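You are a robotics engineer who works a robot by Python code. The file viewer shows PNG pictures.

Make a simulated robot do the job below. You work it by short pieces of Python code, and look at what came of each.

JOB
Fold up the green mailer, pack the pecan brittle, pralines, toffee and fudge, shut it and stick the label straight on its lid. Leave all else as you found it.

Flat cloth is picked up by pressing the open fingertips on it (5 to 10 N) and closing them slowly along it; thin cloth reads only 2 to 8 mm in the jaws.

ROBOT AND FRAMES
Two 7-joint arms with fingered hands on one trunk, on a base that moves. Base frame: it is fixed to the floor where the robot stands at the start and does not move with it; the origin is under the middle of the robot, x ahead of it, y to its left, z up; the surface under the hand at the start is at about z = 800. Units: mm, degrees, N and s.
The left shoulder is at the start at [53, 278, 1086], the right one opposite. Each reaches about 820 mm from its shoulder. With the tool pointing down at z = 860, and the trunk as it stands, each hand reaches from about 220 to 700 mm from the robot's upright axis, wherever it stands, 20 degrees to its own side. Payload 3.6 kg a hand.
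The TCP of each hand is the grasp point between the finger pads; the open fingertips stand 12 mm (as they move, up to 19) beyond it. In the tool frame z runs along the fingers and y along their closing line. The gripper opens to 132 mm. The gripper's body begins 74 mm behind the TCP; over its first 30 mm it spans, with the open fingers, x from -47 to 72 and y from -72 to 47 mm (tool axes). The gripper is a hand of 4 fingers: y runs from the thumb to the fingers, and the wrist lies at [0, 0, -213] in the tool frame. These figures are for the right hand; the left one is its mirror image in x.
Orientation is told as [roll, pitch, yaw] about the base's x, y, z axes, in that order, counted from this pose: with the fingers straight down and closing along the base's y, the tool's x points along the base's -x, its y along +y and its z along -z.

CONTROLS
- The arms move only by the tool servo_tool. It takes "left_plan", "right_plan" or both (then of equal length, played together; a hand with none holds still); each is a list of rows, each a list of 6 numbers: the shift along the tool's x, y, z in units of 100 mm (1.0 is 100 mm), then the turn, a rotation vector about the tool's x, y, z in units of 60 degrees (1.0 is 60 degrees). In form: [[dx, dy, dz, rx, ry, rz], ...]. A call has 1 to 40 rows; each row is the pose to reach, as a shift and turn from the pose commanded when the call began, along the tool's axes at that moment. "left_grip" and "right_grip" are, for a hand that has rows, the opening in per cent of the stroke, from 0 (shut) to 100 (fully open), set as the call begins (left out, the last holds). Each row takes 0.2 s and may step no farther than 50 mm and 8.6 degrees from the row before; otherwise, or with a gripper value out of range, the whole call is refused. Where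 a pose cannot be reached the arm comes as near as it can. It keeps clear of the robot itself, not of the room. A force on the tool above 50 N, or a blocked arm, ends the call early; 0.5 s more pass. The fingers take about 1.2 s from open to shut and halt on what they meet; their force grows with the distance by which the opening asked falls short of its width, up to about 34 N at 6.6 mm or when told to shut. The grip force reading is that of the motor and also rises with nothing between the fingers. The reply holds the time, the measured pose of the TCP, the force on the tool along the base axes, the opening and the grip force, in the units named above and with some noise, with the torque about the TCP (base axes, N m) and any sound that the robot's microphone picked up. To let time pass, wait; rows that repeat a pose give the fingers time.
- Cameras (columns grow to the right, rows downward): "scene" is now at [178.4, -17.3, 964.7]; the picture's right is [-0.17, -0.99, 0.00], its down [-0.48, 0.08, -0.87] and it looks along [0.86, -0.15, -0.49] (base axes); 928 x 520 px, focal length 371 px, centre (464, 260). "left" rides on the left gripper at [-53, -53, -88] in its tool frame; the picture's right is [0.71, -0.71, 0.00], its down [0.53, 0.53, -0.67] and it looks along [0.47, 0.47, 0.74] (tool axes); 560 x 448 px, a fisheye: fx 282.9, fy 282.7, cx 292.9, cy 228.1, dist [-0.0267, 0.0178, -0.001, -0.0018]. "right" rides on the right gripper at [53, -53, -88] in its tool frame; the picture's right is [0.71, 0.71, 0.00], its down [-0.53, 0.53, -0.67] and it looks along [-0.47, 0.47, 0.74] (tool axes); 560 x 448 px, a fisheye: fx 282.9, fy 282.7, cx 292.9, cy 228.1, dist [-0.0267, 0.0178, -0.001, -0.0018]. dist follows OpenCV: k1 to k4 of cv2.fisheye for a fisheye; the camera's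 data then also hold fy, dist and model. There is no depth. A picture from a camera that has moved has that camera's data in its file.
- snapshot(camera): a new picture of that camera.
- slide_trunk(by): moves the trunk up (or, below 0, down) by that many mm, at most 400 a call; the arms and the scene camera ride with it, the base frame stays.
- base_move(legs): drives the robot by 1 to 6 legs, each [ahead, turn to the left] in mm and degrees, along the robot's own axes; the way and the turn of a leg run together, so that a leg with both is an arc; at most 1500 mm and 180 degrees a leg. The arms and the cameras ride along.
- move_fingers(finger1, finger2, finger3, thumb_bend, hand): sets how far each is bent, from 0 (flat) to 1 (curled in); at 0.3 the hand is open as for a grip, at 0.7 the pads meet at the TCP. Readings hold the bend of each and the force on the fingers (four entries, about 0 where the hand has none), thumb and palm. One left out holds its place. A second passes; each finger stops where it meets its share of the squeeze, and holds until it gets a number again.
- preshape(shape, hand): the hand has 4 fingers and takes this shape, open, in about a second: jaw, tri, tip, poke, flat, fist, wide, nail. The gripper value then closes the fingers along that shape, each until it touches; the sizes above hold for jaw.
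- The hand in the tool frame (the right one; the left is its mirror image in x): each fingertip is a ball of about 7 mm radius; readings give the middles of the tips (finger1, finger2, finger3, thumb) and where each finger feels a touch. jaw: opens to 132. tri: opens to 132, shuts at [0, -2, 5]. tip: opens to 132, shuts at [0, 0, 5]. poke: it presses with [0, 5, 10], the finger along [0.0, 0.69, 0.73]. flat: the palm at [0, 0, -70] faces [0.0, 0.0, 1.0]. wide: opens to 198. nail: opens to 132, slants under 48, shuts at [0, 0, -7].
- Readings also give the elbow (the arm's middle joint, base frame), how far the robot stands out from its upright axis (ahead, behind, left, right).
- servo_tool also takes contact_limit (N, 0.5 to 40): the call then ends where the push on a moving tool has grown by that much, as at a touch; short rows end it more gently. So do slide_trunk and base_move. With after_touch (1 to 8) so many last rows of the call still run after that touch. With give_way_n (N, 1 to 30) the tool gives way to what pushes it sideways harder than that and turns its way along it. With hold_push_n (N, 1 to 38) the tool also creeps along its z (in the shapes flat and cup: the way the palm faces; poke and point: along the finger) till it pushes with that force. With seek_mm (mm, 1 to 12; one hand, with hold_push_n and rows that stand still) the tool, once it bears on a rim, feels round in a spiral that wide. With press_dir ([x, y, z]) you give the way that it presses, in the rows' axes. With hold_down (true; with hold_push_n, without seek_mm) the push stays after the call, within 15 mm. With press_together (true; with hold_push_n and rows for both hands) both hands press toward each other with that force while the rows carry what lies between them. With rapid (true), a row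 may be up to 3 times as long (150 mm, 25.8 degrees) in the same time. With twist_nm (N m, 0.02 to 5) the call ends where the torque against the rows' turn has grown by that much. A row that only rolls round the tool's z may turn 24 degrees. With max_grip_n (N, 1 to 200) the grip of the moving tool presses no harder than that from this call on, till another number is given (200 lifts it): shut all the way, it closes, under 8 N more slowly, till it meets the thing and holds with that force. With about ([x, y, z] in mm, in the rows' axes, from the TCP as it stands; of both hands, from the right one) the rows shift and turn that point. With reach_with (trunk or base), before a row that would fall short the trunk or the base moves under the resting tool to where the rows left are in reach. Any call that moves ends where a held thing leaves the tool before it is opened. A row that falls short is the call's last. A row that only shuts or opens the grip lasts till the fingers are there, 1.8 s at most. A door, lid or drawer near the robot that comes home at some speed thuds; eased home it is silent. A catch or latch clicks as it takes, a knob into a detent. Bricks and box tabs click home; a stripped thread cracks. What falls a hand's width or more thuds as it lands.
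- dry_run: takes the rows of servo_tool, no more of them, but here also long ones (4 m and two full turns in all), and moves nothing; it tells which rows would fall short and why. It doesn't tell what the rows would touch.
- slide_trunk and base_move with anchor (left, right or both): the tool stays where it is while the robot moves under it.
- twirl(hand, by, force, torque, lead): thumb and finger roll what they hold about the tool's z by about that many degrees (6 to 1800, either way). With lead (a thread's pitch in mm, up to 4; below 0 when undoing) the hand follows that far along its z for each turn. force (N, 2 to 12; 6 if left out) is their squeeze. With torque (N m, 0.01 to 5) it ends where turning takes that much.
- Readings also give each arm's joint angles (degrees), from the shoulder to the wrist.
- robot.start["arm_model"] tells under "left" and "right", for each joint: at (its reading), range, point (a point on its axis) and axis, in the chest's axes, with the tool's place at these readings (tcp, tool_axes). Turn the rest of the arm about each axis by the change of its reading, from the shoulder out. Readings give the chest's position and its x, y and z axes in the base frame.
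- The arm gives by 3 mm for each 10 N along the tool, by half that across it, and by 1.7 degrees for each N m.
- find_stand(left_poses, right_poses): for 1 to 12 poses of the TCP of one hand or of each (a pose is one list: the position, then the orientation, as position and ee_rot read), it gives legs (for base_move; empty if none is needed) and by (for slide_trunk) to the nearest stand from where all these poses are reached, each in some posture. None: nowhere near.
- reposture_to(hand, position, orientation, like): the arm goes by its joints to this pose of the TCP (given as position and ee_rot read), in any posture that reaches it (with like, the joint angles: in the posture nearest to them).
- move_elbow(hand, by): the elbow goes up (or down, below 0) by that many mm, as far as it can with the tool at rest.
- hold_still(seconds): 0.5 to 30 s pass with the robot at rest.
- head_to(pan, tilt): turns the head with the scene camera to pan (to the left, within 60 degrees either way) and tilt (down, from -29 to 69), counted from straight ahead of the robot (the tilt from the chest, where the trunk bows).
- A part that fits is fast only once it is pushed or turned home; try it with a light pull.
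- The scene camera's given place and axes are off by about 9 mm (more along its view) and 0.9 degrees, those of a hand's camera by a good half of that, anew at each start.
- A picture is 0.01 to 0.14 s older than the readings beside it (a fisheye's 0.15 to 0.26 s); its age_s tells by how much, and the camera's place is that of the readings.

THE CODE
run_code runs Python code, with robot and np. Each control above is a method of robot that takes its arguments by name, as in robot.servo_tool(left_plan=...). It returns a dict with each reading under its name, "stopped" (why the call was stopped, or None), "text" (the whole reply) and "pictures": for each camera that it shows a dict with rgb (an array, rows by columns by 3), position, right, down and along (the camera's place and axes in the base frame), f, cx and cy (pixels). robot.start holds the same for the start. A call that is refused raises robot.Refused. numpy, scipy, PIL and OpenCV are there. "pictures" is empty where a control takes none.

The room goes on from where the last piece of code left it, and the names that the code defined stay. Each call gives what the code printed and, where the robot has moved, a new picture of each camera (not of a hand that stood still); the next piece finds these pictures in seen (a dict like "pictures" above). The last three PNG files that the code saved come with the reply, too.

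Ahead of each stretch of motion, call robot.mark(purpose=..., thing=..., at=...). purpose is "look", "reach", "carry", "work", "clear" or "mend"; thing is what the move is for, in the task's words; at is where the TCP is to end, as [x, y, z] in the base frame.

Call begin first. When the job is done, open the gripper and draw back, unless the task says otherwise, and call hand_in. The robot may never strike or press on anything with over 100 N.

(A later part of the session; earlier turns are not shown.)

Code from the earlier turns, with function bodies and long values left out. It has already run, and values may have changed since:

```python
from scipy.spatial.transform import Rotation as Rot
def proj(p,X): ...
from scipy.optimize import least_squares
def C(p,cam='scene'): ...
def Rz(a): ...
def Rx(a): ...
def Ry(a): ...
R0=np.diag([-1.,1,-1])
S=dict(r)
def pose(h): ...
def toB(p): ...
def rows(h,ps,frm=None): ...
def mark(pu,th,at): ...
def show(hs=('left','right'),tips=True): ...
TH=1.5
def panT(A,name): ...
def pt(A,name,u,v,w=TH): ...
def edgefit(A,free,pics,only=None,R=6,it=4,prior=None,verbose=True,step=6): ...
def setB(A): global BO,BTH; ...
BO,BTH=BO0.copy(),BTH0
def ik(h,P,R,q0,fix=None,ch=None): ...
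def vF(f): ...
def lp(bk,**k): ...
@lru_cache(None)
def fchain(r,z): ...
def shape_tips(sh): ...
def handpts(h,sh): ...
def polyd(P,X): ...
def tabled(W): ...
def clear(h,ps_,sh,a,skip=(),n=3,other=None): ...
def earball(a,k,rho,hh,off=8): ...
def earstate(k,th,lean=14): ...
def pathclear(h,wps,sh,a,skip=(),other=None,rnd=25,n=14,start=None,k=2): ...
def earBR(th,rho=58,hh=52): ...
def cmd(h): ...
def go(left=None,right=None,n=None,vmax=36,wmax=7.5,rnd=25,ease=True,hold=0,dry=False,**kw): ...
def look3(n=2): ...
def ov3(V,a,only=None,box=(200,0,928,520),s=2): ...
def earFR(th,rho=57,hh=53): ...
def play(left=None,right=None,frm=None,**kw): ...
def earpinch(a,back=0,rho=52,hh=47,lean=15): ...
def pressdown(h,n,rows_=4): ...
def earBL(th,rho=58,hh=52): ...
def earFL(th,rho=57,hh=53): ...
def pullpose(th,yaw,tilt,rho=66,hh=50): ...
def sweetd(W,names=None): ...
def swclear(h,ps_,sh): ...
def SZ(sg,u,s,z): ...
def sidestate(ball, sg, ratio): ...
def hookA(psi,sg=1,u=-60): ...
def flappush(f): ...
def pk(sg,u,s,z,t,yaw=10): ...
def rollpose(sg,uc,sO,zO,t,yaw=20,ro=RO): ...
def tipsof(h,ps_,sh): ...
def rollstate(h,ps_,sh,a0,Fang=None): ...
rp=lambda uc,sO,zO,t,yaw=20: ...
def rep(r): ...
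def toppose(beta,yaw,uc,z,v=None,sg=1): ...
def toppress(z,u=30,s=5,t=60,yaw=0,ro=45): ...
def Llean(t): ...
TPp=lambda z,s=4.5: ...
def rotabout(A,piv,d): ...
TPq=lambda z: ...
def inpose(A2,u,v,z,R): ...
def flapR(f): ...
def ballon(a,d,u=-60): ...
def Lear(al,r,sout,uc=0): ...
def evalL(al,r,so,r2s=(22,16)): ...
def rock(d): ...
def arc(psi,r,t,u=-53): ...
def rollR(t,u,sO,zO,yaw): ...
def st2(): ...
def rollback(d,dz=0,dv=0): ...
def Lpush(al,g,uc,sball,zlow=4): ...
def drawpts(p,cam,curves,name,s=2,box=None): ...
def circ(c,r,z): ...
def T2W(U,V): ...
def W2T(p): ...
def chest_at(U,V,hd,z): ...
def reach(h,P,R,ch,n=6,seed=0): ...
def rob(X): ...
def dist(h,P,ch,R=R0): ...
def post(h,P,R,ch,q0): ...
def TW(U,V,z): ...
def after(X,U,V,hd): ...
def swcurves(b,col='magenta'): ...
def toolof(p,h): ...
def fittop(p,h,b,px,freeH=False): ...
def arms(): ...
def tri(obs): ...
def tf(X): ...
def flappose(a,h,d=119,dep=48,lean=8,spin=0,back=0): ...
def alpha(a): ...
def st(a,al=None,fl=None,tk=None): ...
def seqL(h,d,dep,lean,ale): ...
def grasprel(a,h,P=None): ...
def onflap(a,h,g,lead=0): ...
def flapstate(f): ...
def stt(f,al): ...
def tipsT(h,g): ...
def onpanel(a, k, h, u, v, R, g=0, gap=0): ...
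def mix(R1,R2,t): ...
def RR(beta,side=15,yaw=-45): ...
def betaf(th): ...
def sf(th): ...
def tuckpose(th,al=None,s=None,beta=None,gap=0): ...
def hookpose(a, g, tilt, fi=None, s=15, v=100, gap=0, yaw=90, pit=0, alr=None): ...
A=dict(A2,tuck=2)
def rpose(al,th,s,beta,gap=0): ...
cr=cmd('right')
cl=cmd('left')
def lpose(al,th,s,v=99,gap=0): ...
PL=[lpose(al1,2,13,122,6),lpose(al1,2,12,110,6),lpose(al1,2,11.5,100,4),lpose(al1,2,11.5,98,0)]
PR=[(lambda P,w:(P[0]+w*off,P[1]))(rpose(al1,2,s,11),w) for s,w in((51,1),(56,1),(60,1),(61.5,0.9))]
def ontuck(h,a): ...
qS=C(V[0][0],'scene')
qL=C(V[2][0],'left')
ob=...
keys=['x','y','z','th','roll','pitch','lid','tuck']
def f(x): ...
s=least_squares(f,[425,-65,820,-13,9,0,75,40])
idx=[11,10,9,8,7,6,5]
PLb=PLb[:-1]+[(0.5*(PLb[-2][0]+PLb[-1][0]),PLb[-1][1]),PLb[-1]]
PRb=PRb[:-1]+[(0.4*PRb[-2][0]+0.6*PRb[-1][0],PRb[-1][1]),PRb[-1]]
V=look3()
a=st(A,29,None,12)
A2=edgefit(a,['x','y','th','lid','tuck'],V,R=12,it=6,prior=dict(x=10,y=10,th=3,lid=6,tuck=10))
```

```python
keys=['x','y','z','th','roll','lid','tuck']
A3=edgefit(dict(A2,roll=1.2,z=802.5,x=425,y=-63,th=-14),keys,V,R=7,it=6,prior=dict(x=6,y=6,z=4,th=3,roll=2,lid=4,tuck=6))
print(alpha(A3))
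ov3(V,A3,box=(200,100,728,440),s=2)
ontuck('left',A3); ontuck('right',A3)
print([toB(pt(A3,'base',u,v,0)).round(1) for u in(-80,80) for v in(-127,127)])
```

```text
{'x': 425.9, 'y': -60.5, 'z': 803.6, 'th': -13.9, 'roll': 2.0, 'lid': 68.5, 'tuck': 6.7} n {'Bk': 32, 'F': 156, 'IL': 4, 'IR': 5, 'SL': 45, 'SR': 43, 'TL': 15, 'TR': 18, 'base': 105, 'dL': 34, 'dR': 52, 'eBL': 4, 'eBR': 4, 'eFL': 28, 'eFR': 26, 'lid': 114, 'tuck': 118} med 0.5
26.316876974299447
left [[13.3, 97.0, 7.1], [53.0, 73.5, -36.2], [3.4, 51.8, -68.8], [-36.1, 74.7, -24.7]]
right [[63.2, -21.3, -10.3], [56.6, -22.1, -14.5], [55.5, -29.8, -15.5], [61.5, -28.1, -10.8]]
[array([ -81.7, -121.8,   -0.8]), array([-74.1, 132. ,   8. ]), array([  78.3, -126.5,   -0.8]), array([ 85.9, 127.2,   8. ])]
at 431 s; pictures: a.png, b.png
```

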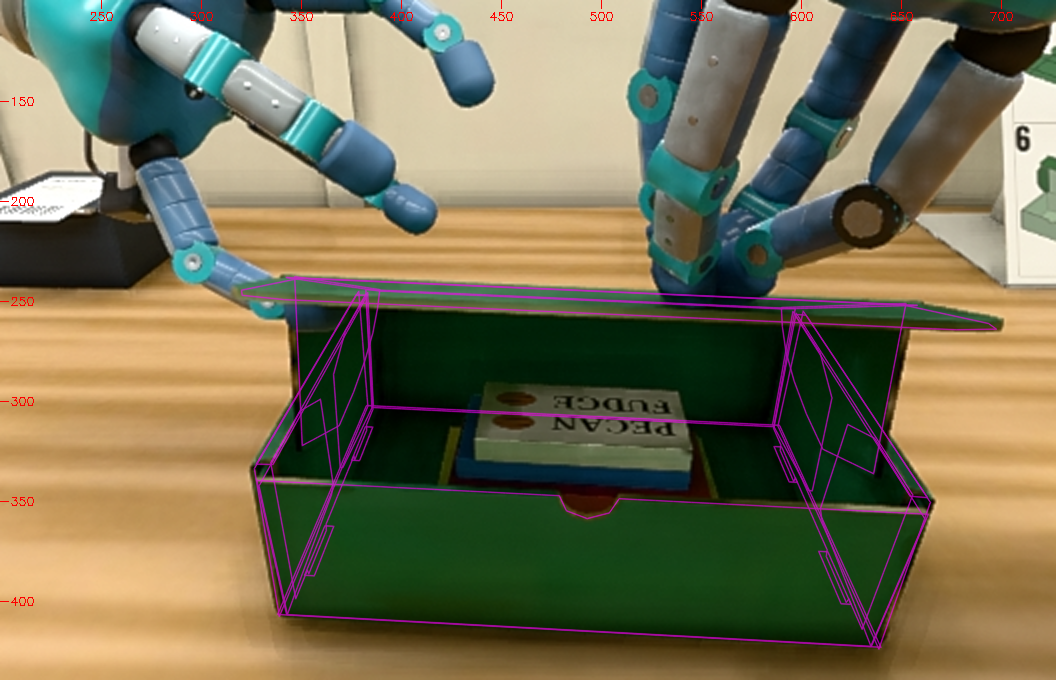

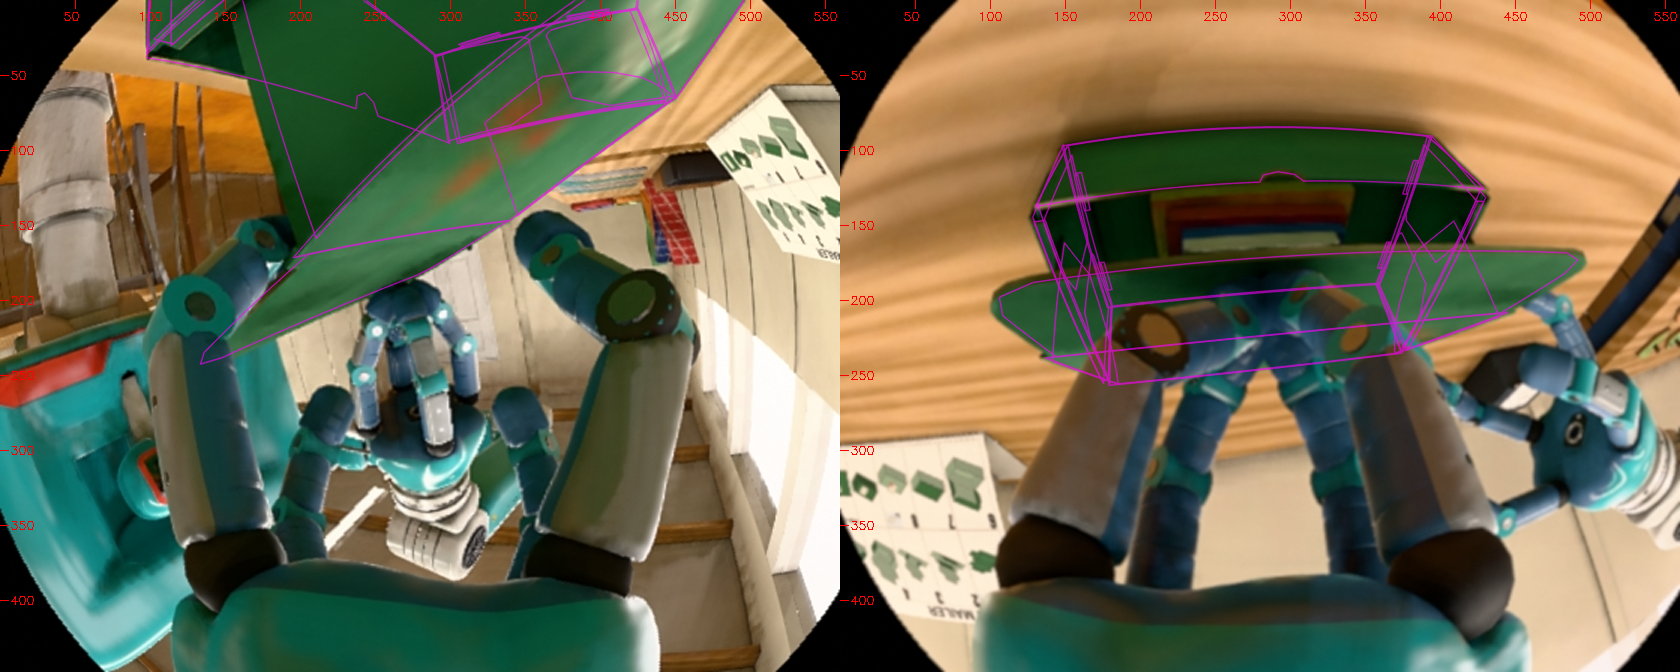

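```python
A=dict(A3,roll=0,z=800,tuck=4); A['lid']=180-A['Bk']-29.2; setB(A)
cl=cmd('left'); cr=cmd('right')
def forkpose(al,th,s,g=48,phi=None,v=99,gap=0,tilt=57):
    r=7+0.66*g; L=np.hypot(r,r*np.sin(np.radians(tilt))); de=np.degrees(np.arctan(np.sin(np.radians(tilt)))-np.arcsin(16/L))
    if phi is None: phi=al-th-de
    R=Rz(BTH)@Ry(phi)@Rx(-tilt)@Rz(90)@R0
    P=pt(st(A,al,None,th),'tuck',313+s,v,TH+6.3+gap)
    return (P-R@tipsT('left',g)[0],R)
print(toB(cl[0]).round(1),toB(forkpose(29.2,4,13.3,58,27,97)[0]).round(1))
PL=[forkpose(29.2,4,14,52,24,98,1),forkpose(29.2,4,15.5,48,17,99,1),forkpose(29.2,4,16,48,10,99,0)]
PR=[rpose(29.2,4,60,12,5),rpose(29.2,4,58,12,10),rpose(29.2,4,56,12,12)]
ths=[6,13,20.5,28,35.5,43,50.5,58,65,71,75,76]
for th in ths:
    f=(th-4)/72; al=29.2+1.8*f
    PL.append(forkpose(al,th,16+1.5*f)); PR.append(rpose(al,th,56-6*f,12+14*f,12-8*f))
q=np.array(S['left_joint angles'],float)
for P,Q,th in zip(PL[3:],PR[3:],ths):
    a=st(A,29.2+1.8*(th-4)/72,None,th); q,e=ik('left',*P,q)
    print(th,toB(P[0]).round(0),q.round(0),clear('left',P,48,a,skip=[('tip0','tuck'),('f0l2','tuck'),('tip1','tuck')],n=3,other=('right',Q,1)))
print(robot.dry_run(left_plan=rows('left',PL,cl),right_plan=rows('right',PR,cr))['text'])
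print(toB(PL[-1][0]+PL[-1][1]@np.array([0,0,-213])),toB(PR[-1][0]+PR[-1][1]@np.array([0,0,-213])))
T=panT(a,'tuck'); print(((PL[-1][0]+tipsT('left',48)@PL[-1][1].T-T[:3,3])@T[:3,:3]-[313,0,0]).round(1))
```

```text
[-48.7  72.2 187.2] [-45.6  76.5 189.1]
6 [-65.  82. 189.] [ 52.  49. -47. 105. -72.  55.  46.] [(1.6, 'tuck', 'f1l2'), (9.3, 'lid', 'f0l2'), (15.4, 'dL', 'f0l2')]
13 [-69.  82. 187.] [ 50.  51. -48. 109. -77.  51.  45.] [(1.6, 'tuck', 'f1l2'), (9.4, 'lid', 'f0l2'), (14.8, 'dL', 'f0l2')]
20.5 [-73.  82. 184.] [ 48.  53. -48. 113. -82.  46.  43.] [(1.6, 'tuck', 'f1l2'), (9.5, 'lid', 'f0l2'), (13.9, 'dL', 'f0l2')]
28 [-77.  82. 182.] [ 47.  54. -49. 117. -89.  41.  43.] [(1.6, 'tuck', 'f1l2'), (9.7, 'lid', 'f0l2'), (12.7, 'dL', 'f0l2')]
35.5 [-80.  82. 178.] [ 46.  56. -51. 120. -96.  36.  42.] [(1.6, 'tuck', 'f1l2'), (9.8, 'lid', 'f0l2'), (11.3, 'dL', 'f0l2')]
43 [-82.  82. 174.] [  43.   56.  -52.  123. -105.   32.   42.] [(1.6, 'tuck', 'f1l2'), (9.6, 'dL', 'f0l2'), (10.0, 'lid', 'f0l2')]
50.5 [-84.  82. 170.] [  40.   56.  -51.  125. -114.   29.   41.] [(1.6, 'tuck', 'f1l2'), (7.8, 'dL', 'f0l2'), (10.1, 'lid', 'f0l2')]
58 [-86.  82. 166.] [  36.   54.  -50.  126. -122.   27.   39.] [(1.6, 'tuck', 'f1l2'), (5.7, 'dL', 'f0l2'), (10.2, 'lid', 'f0l2')]
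65 [-86.  82. 161.] [  32.   53.  -49.  126. -128.   24.   36.] [(1.6, 'tuck', 'f1l2'), (3.7, 'dL', 'f0l2'), (10.4, 'lid', 'f0l2')]
71 [-86.  82. 158.] [  29.   52.  -49.  125. -134.   21.   33.] [(1.6, 'tuck', 'f1l2'), (1.9, 'dL', 'f0l2'), (10.4, 'lid', 'f0l2')]
75 [-86.  82. 155.] [  28.   51.  -49.  125. -137.   18.   31.] [(0.6, 'dL', 'f0l2'), (1.6, 'tuck', 'f1l2'), (10.2, 'lid', 'f0l2')]
76 [-86.  82. 154.] [  27.   51.  -49.  125. -137.   18.   30.] [(0.3, 'dL', 'f0l2'), (1.6, 'tuck', 'f1l2'), (10.2, 'lid', 'f0l2')]
every row is in reach
left fingertips at the last pose, as now bent (base frame): [[402.0, 50.0, 938.0], [346.0, 39.0, 912.0], [324.0, 19.0, 968.0], [381.0, 31.0, 994.0]]
right fingertips at the last pose, as now bent (base frame): [[328.0, -57.0, 930.0], [334.0, -60.0, 934.0], [333.0, -68.0, 934.0], [327.0, -64.0, 930.0]]
[-192.6   260.76  200.67] [-185.41  -74.04  323.7 ]
[[ 17.5  99.    7.8]
 [ 65.4  77.9  -8.2]
 [ 41.3  56.9 -52.6]
 [ -6.6  77.9 -36.6]]
at 431 s; pictures: scene
```

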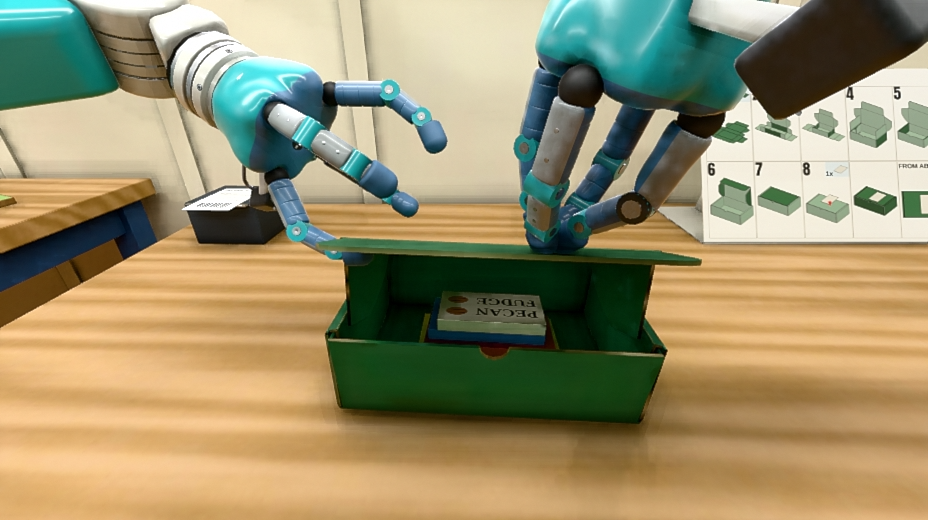

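```python
PL=[forkpose(29.2,4,14,52,24,98,1),forkpose(29.2,4,15.5,45,17,99,1),forkpose(29.2,4,16,45,10,99,0)]
PR=[rpose(29.2,4,60,12,5),rpose(29.2,4,58,12,10),rpose(29.2,4,56,12,12)]
def fk_(th): f=(th-4)/64; al=29.2+1.8*f; return forkpose(al,th,16+2*f,45),rpose(al,th,56-6*f,12+12*f,12-8*f)
for th in[6,13,20.5,27,30]:
    a_,b_=fk_(th); PL.append(a_); PR.append(b_)
mark('mend','green mailer',PR[2][0])
mark('work','tuck flap of the lid',PL[-1][0])
play(left=PL,right=PR,frm={'left':cl,'right':cr},left_grip=45)
show()
V=look3()
A3=edgefit(st(A,30,None,28),keys,V,R=8,it=6,prior=dict(x=6,y=6,z=2,th=3,roll=1.5,lid=4,tuck=8))
print(alpha(A3))
ov3(V,A3,box=(200,100,728,440),s=2)
ontuck('left',A3); ontuck('right',A3)
```

```text
t 433.4 stopped None
left B [-76.7  82.8 179.8] eulB [-33.9  52.   62.5] F_B [-0.   0.9 -1.4] T [-0.2   0.33  0.01] open 59.8 gf 0.1 ff [8.0, 6.2, 0.0, 0.0, 0.0, 0.0]
   tipsB [[-63.9, 100.1, 143.5], [-107.9, 79.3, 166.3], [-86.6, 60.0, 205.5], [-41.0, 79.0, 190.1]] j [45.9, 53.6, -48.3, 117.8, -90.9, 41.6, 43.8]
right B [-102.9  -24.9  177.8] eulB [ 21.   -3.1 -44. ] F_B [ 0.6 -0.   0.6] T [ 0.01  0.01 -0.02] open 0.0 gf 20.3 ff [0.0, 0.0, 0.1, 0.0, 0.1, 0.1]
   tipsB [[-105.5, -19.5, 171.2], [-98.0, -20.8, 173.5], [-97.0, -28.5, 173.9], [-104.0, -26.4, 171.0]] j [94.2, 42.4, -83.9, 122.8, 73.5, -68.9, 60.4]
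   | left_touch: [[-38.1, -2.5, 1.0], [-4.5, 38.6, 8.2], -, -]
{'x': 425.3, 'y': -62.8, 'z': 799.9, 'th': -14.1, 'roll': -0.2, 'lid': 68.4, 'tuck': 15.6} n {'Bk': 38, 'F': 175, 'IL': 5, 'IR': 4, 'SL': 62, 'SR': 41, 'TL': 13, 'TR': 13, 'base': 99, 'dL': 25, 'dR': 64, 'eBL': 4, 'eBR': 4, 'eFL': 37, 'eFR': 24, 'lid': 84, 'tuck': 79} med 0.67
26.355635427262953
left [[10.8, 101.8, 5.7], [58.3, 80.8, -8.4], [44.5, 61.5, -50.9], [-3.0, 80.6, -44.3]]
right [[56.5, -18.0, -13.5], [49.6, -19.2, -17.1], [48.7, -27.0, -17.7], [54.9, -24.9, -13.6]]
at 433 s; pictures: scene, right, left, a.png, b.png
```

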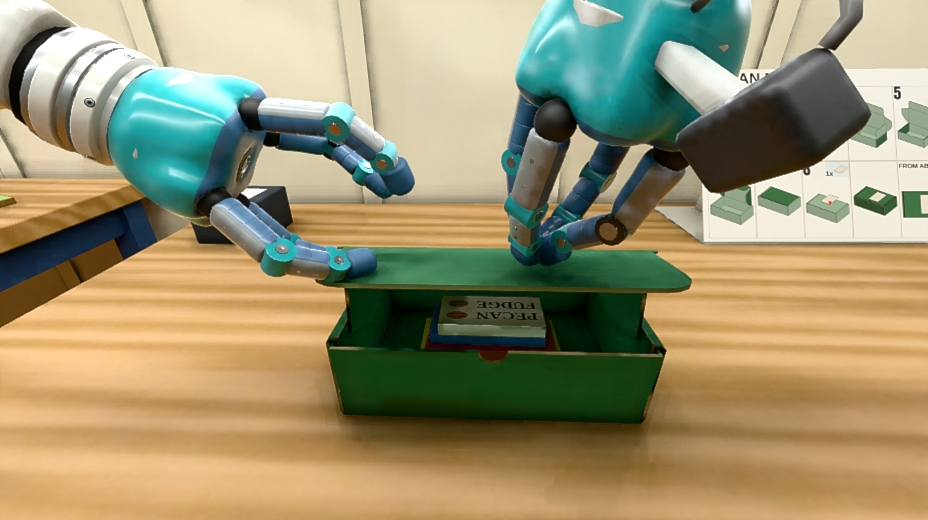

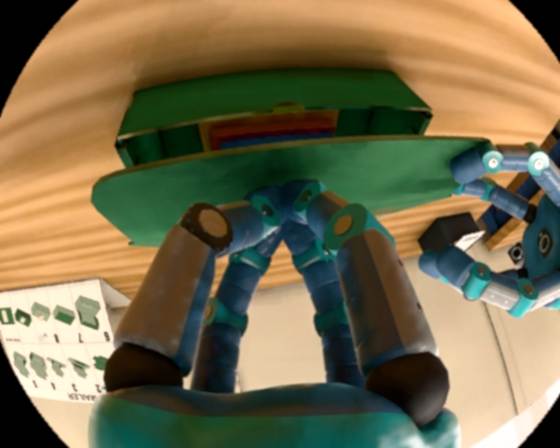

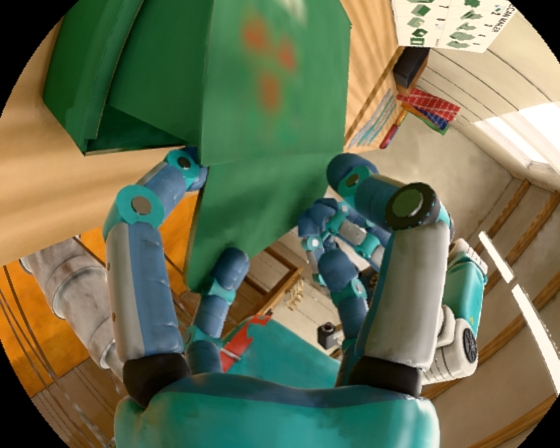

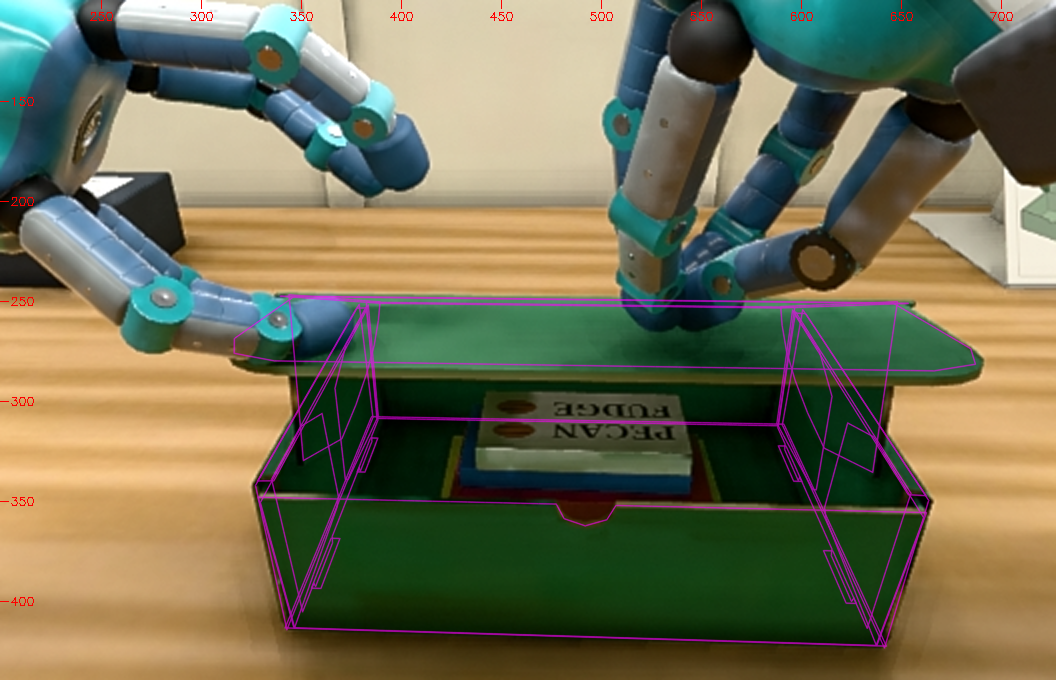

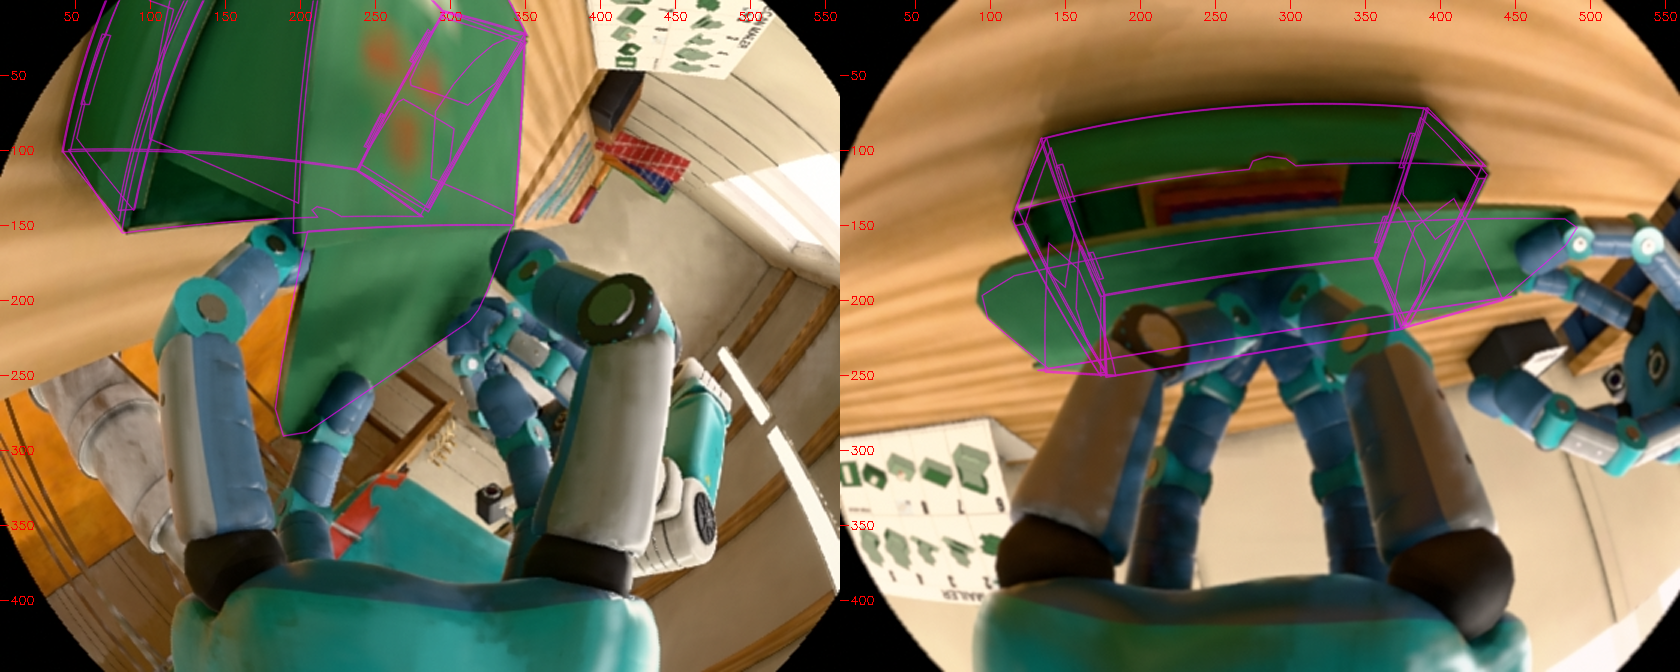

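```python
cl=PL[-1]; cr=PR[-1]
def fk2(th): f=(th-30)/38; al=29.9+3.1*f; return forkpose(al,th,16.8-2.3*f,45),rpose(al-2,th-6*f,53.5-3.5*f,17+7*f,9-4*f)
PL=[];PR=[]
for th in[33,39.5,47,54.5,61.5,66.5,68]:
    a_,b_=fk2(th); PL.append(a_); PR.append(b_)
print([toB(p[0]).round(0).tolist() for p in [cr]+PR])
mark('work','tuck flap of the lid',PL[-1][0])
play(left=PL,right=PR,frm={'left':cl,'right':cr})
show()
V=look3()
A3=edgefit(st(A3,30,None,58),keys,V,R=8,it=6,prior=dict(x=6,y=6,z=2,th=3,roll=1.5,lid=4,tuck=8))
print(alpha(A3))
ov3(V,A3,box=(200,100,728,440),s=2)
ontuck('left',A3); ontuck('right',A3)
```

```text
[[-103.0, -26.0, 179.0], [-106.0, -26.0, 170.0], [-106.0, -26.0, 166.0], [-105.0, -26.0, 161.0], [-103.0, -26.0, 156.0], [-101.0, -26.0, 152.0], [-99.0, -26.0, 150.0], [-99.0, -26.0, 149.0]]
t 435.3 stopped None
left B [-79.4  82.2 166.7] eulB [-69.3  28.8  38.7] F_B [-1.1 -0.9 -2.7] T [-0.17  0.36  0.04] open 59.5 gf 0.1 ff [13.2, 6.4, 0.0, 0.0, 0.0, 0.0]
   tipsB [[-52.5, 98.1, 147.3], [-98.3, 77.6, 134.4], [-102.2, 59.4, 182.1], [-56.1, 78.4, 195.6]] j [32.3, 52.2, -47.3, 125.6, -126.0, 26.0, 34.9]
right B [-99.7 -27.7 147.8] eulB [ 25.7  -8.  -44.4] F_B [ 0.2  0.1 -0.1] T [-0.01 -0.01 -0.01] open 0.0 gf 20.1 ff [0.1, 0.0, 0.1, 0.1, 0.1, 0.1]
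   tipsB [[-101.5, -22.4, 141.0], [-94.4, -23.6, 144.1], [-93.4, -31.3, 144.6], [-100.8, -29.5, 141.2]] j [91.2, 40.0, -88.2, 125.6, 59.0, -70.5, 67.3]
   | left_touch: [[-32.6, -3.0, 2.4], [-3.2, 38.9, 11.5], -, -]
{'x': 428.3, 'y': -65.2, 'z': 803.0, 'th': -16.1, 'roll': 0.6, 'lid': 67.0, 'tuck': 57.0} n {'Bk': 34, 'F': 167, 'IL': 1, 'IR': 4, 'SL': 62, 'SR': 33, 'TL': 0, 'TR': 5, 'base': 117, 'dL': 5, 'dR': 33, 'eBL': 0, 'eBR': 3, 'eFL': 37, 'eFR': 23, 'lid': 82, 'tuck': 65} med 0.51
27.74492523897692
left [[11.1, 101.3, 2.3], [56.6, 78.9, -8.7], [36.0, 61.0, -52.0], [-10.0, 81.9, -41.4]]
right [[52.3, -21.1, -15.0], [44.5, -22.0, -14.2], [43.1, -29.6, -14.1], [51.3, -28.2, -14.7]]
at 435 s; pictures: scene, right, left, a.png, b.png
```

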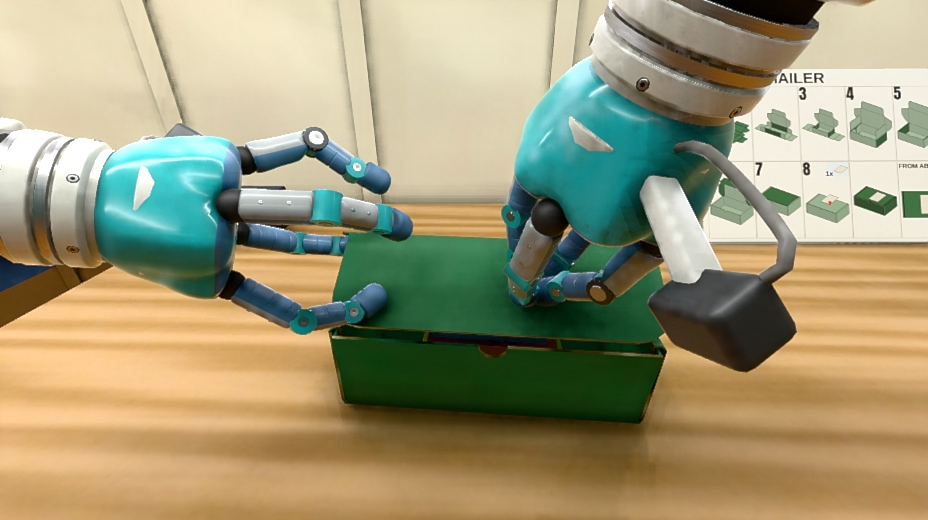

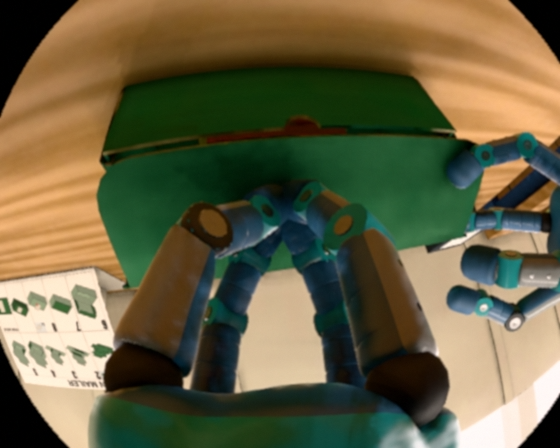

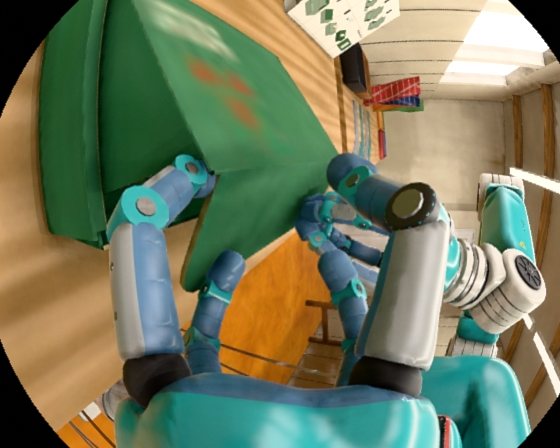

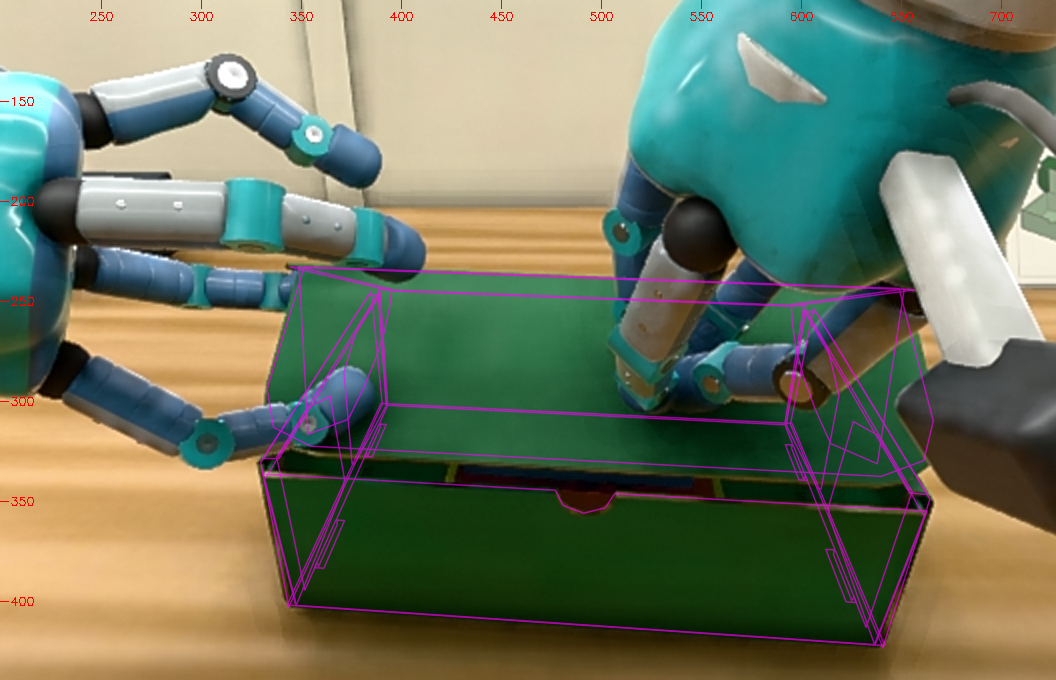

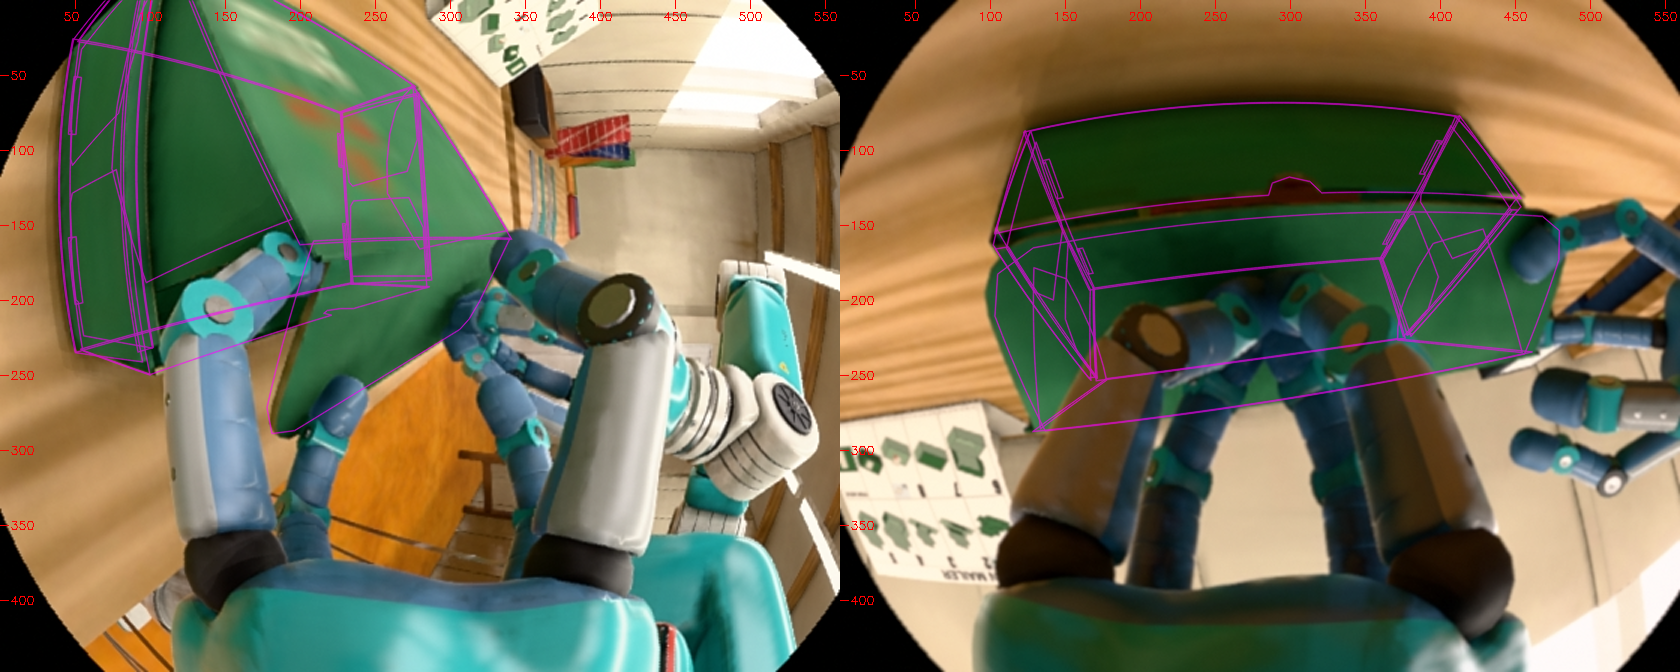

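```python
cl=PL[-1]; cr=PR[-1]
Aold=dict(A)
A=dict(A3,roll=0,z=800,tuck=58); A['lid']=180-A['Bk']-29.5; setB(A)
m0=forkpose(29.5,58,11,45,-55.3,100)
print('cmd-model',(Rz(-BTH)@(cl[0]+cl[1]@tipsT('left',45)[0]-m0[0]-m0[1]@tipsT('left',45)[0])).round(1), Rot.from_matrix(m0[1].T@cl[1]).magnitude()*57.3)
offL=(cl[0]+cl[1]@tipsT('left',45)[0]-m0[0]-m0[1]@tipsT('left',45)[0])
PL=[];PR=[]
for al,th,s,phi,w,gap,thr in[(29.5,56,11,-52,0.8,0,52),(29.5,51,11.5,-44.5,0.5,0,45),(29.7,44,12,-36.5,0.2,0,38),(30,39,13,-28.5,0,0.5,35),(31,37,15,-21.5,0,1,35),(32.5,37,18.5,-16.5,0,1,35),(33.7,37,22,-14.5,0,0.5,35),(34,37,23.5,-14,0,0,35)]:
    P=forkpose(al,th,s,45,phi,100,gap); PL.append((P[0]+w*offL,P[1])); PR.append(rpose(al,thr,51,24-(56-thr)*0.25,9))
print([toB(p[0]).round(0).tolist() for p in [cl]+PL]); print([toB(p[0]).round(0).tolist() for p in [cr]+PR])
a=st(A,34,None,38)
print(clear('left',PL[-1],45,a,skip=[('tip0','tuck'),('f0l2','tuck')],n=3))
T=panT(a,'tuck'); print(((PL[-1][0]+tipsT('left',45)@PL[-1][1].T-T[:3,3])@T[:3,:3]-[313,0,0]).round(1))
```

```text
cmd-model [-4.   0.7  5.5] 2.2069940631667517
[[-86.0, 84.0, 167.0], [-85.0, 85.0, 168.0], [-82.0, 85.0, 170.0], [-79.0, 84.0, 173.0], [-76.0, 84.0, 175.0], [-73.0, 84.0, 179.0], [-72.0, 84.0, 184.0], [-73.0, 84.0, 188.0], [-73.0, 84.0, 189.0]]
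[[-102.0, -26.0, 149.0], [-105.0, -26.0, 156.0], [-104.0, -26.0, 163.0], [-103.0, -26.0, 171.0], [-102.0, -26.0, 175.0], [-100.0, -26.0, 178.0], [-98.0, -26.0, 183.0], [-96.0, -26.0, 187.0], [-95.0, -26.0, 188.0]]
[(7.6, 'tuck', 'f0l1'), (16.3, 'lid', 'f0l2'), (17.6, 'dL', 'f0l2')]
[[ 23.6 100.    7.4]
 [ 65.1  80.  -16.5]
 [ 34.3  60.  -53.2]
 [ -7.2  80.  -29.3]]
at 435 s; pictures: none, as the robot has not moved
```

```python
mark('work','tuck flap of the lid',PL[-1][0])
play(left=PL,right=PR,frm={'left':cl,'right':cr})
show()
V=look3()
A3=edgefit(st(A,34,None,38),keys,V,R=9,it=6,prior=dict(x=6,y=6,z=2,th=3,roll=1.5,lid=4,tuck=8))
print(alpha(A3))
ov3(V,A3,box=(200,100,728,440),s=2)
ontuck('left',A3); ontuck('right',A3)
```

```text
t 437.4 stopped None
left B [-74.3  82.2 187.9] eulB [-25.   54.4  69.6] F_B [ 1.3 -0.1 -0.3] T [-0.01 -0.   -0.03] open 58.1 gf 0.0 ff [0.9, 0.4, 0.0, 0.0, 0.0, 0.0]
   tipsB [[-66.5, 97.0, 158.3], [-109.2, 76.9, 175.8], [-81.5, 59.5, 214.5], [-37.8, 78.4, 194.6]] j [52.0, 54.1, -51.4, 112.3, -78.3, 43.8, 39.2]
right B [-95.9 -26.8 186.6] eulB [ 22.3  -4.4 -44. ] F_B [ 0.2 -0.2 -0.5] T [0.01 0.03 0.  ] open 0.0 gf 20.1 ff [0.1, 0.0, 0.0, 0.0, 0.0, 0.0]
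   tipsB [[-98.2, -21.5, 179.9], [-90.9, -22.7, 182.5], [-89.8, -30.4, 182.9], [-97.5, -28.6, 180.1]] j [96.0, 42.5, -84.5, 122.4, 72.9, -69.4, 62.6]
   | left_touch: [[-29.4, -1.9, 1.7], [-4.5, 37.6, 12.6], -, -]
{'x': 422.1, 'y': -64.8, 'z': 800.4, 'th': -13.8, 'roll': 0.1, 'lid': 61.1, 'tuck': 31.2} n {'Bk': 7, 'F': 166, 'IL': 2, 'IR': 5, 'SL': 62, 'SR': 47, 'TL': 15, 'TR': 19, 'base': 96, 'dL': 11, 'dR': 40, 'eBL': 3, 'eBR': 7, 'eFL': 35, 'eFR': 27, 'lid': 75, 'tuck': 108} med 0.54
33.696322219873444
left [[13.5, 101.0, 7.6], [57.7, 82.7, -8.0], [32.5, 64.3, -47.9], [-12.8, 81.4, -29.9]]
right [[50.8, -16.0, -12.6], [43.7, -17.5, -15.5], [43.0, -25.2, -16.0], [50.4, -23.2, -12.8]]
at 438 s; pictures: scene, right, left, a.png, b.png
```

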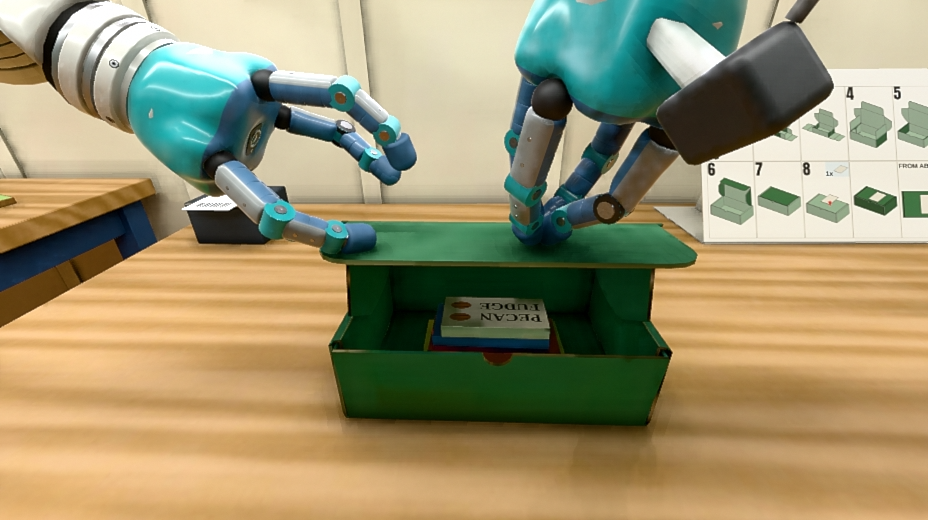

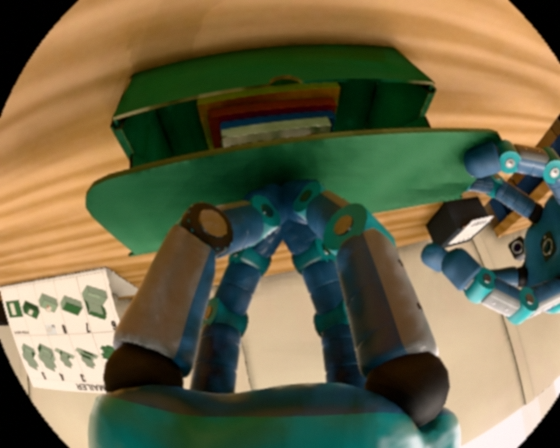

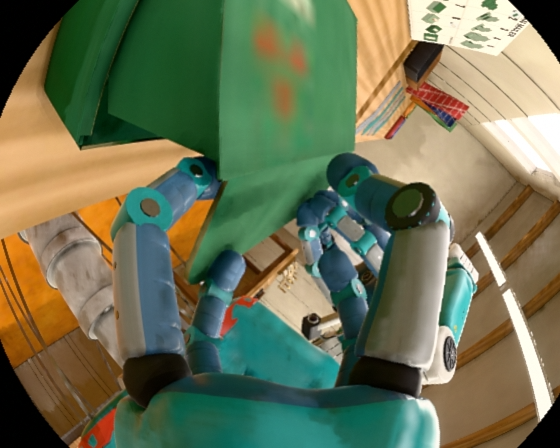

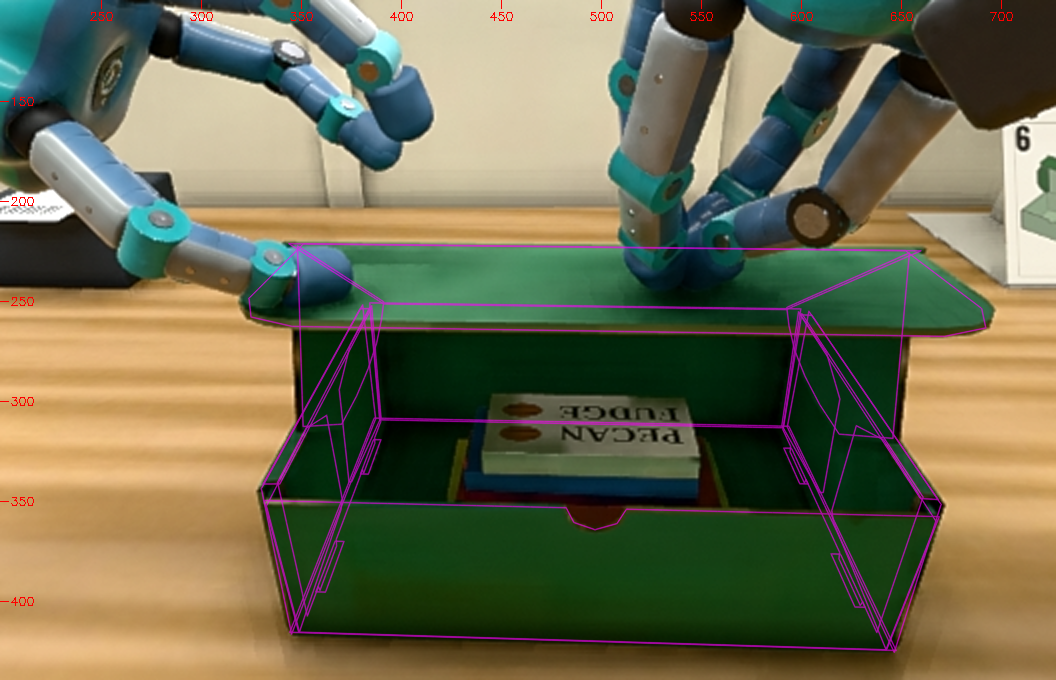

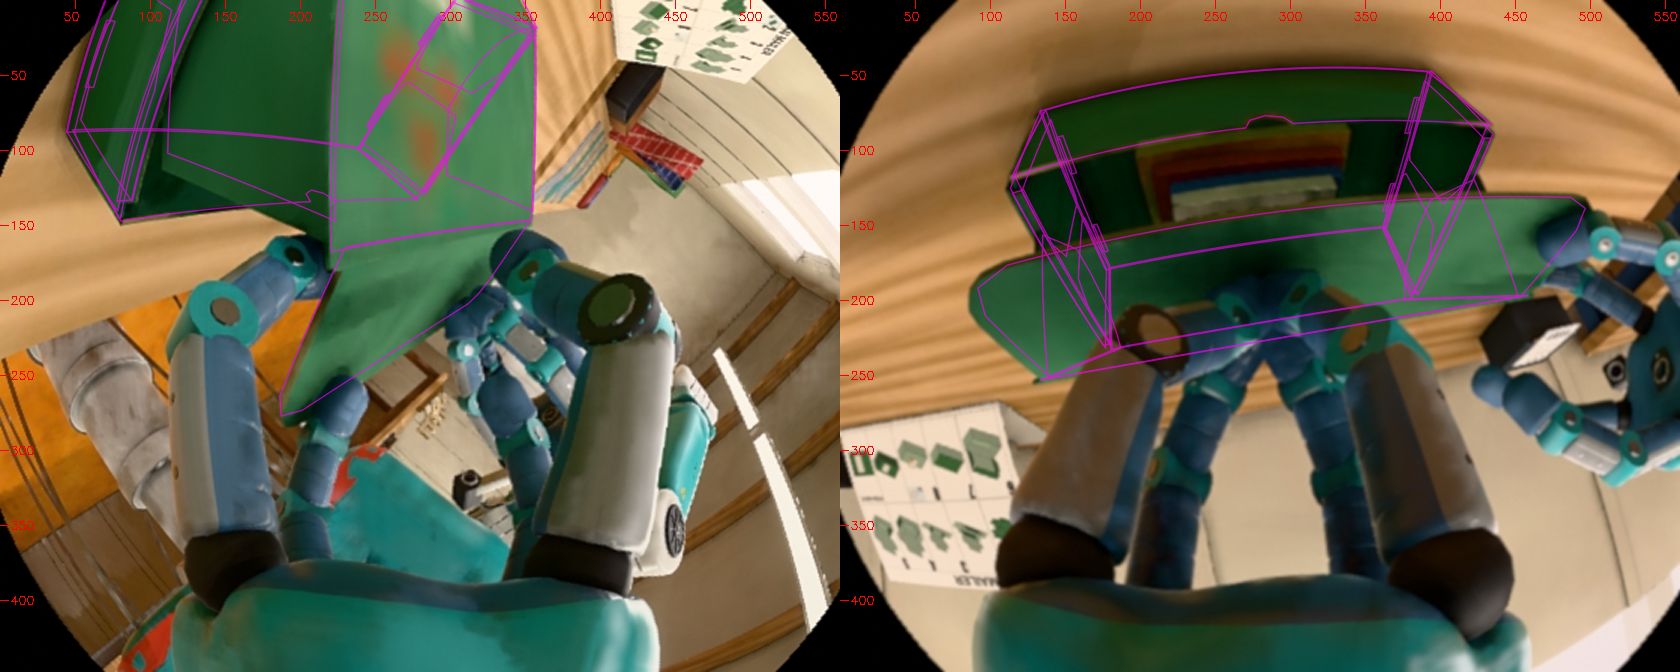

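```python
cl=PL[-1]; cr=PR[-1]
A=dict(A3,roll=0,z=800); setB(A); al1=alpha(A)
m0=forkpose(al1,31.2,13.5,45,-14,101)
offL=(cl[0]+cl[1]@tipsT('left',45)[0]-m0[0]-m0[1]@tipsT('left',45)[0]); print((Rz(-BTH)@offL).round(1))
PL=[forkpose(al1,31,14.5,42,-9,101,1),forkpose(al1,31,18,36,-3.5,101,1.5),forkpose(al1,31,23.5,36,-2,101,1.5),forkpose(al1,31,27,36,-3,101,1),forkpose(al1,31,27.5,36,-5,101,0)]
print([toB(p[0]).round(0).tolist() for p in [cl]+PL])
mark('work','tuck flap of the lid',PL[-1][0])
play(left=PL,frm={'left':cl},left_grip=36)
show()
V=look3()
A3=edgefit(A,keys,V,R=6,it=5,prior=dict(x=6,y=6,z=2,th=3,roll=1.5,lid=4,tuck=8))
print(alpha(A3))
ov3(V,A3,box=(200,100,728,440),s=2)
ontuck('left',A3); ontuck('right',A3)
```

```text
[ 1.4  2.7 -1.1]
[[-64.0, 88.0, 189.0], [-62.0, 86.0, 188.0], [-63.0, 88.0, 185.0], [-68.0, 88.0, 185.0], [-71.0, 88.0, 186.0], [-73.0, 88.0, 187.0]]
t 438.9 stopped None
left B [-71.7  88.9 187.4] eulB [-9.1 56.6 82.7] F_B [ 0.1 -0.3 -0.2] T [ 0.01 -0.02 -0.02] open 47.5 gf 0.0 ff [0.1, 0.0, 0.0, 0.1, 0.1, 0.0]
   tipsB [[-68.7, 100.5, 158.3], [-101.4, 84.4, 182.7], [-73.2, 68.1, 210.8], [-41.8, 84.7, 187.2]] j [53.0, 54.1, -52.3, 111.7, -75.0, 46.2, 46.0]
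right B [-90.9 -21.8 186.7] eulB [ 22.3  -4.4 -46.3] F_B [ 0.7 -0.7  0.5] T [ 0.04 -0.03  0.01] open 0.0 gf 20.1 ff [0.0, 0.1, 0.0, 0.1, 0.0, 0.1]
   tipsB [[-93.0, -16.4, 180.0], [-85.8, -17.9, 182.6], [-85.0, -25.6, 183.0], [-91.1, -23.1, 179.6]] j [96.0, 42.6, -84.5, 122.4, 72.9, -69.4, 62.6]
{'x': 422.3, 'y': -65.9, 'z': 800.1, 'th': -14.2, 'roll': -0.5, 'lid': 60.8, 'tuck': 28.9} n {'Bk': 10, 'F': 169, 'IL': 4, 'IR': 6, 'SL': 55, 'SR': 43, 'TL': 15, 'TR': 18, 'base': 91, 'dL': 11, 'dR': 44, 'eBL': 2, 'eBR': 5, 'eFL': 40, 'eFR': 27, 'lid': 77, 'tuck': 95} med 0.53
33.937190391650624
left [[27.0, 99.8, 8.6], [61.5, 83.3, -12.8], [35.8, 66.9, -43.1], [2.5, 83.9, -22.4]]
right [[52.3, -17.4, -10.1], [45.2, -18.9, -13.3], [44.5, -26.6, -13.7], [50.2, -24.1, -9.8]]
at 439 s; pictures: scene, left, a.png, b.png
```

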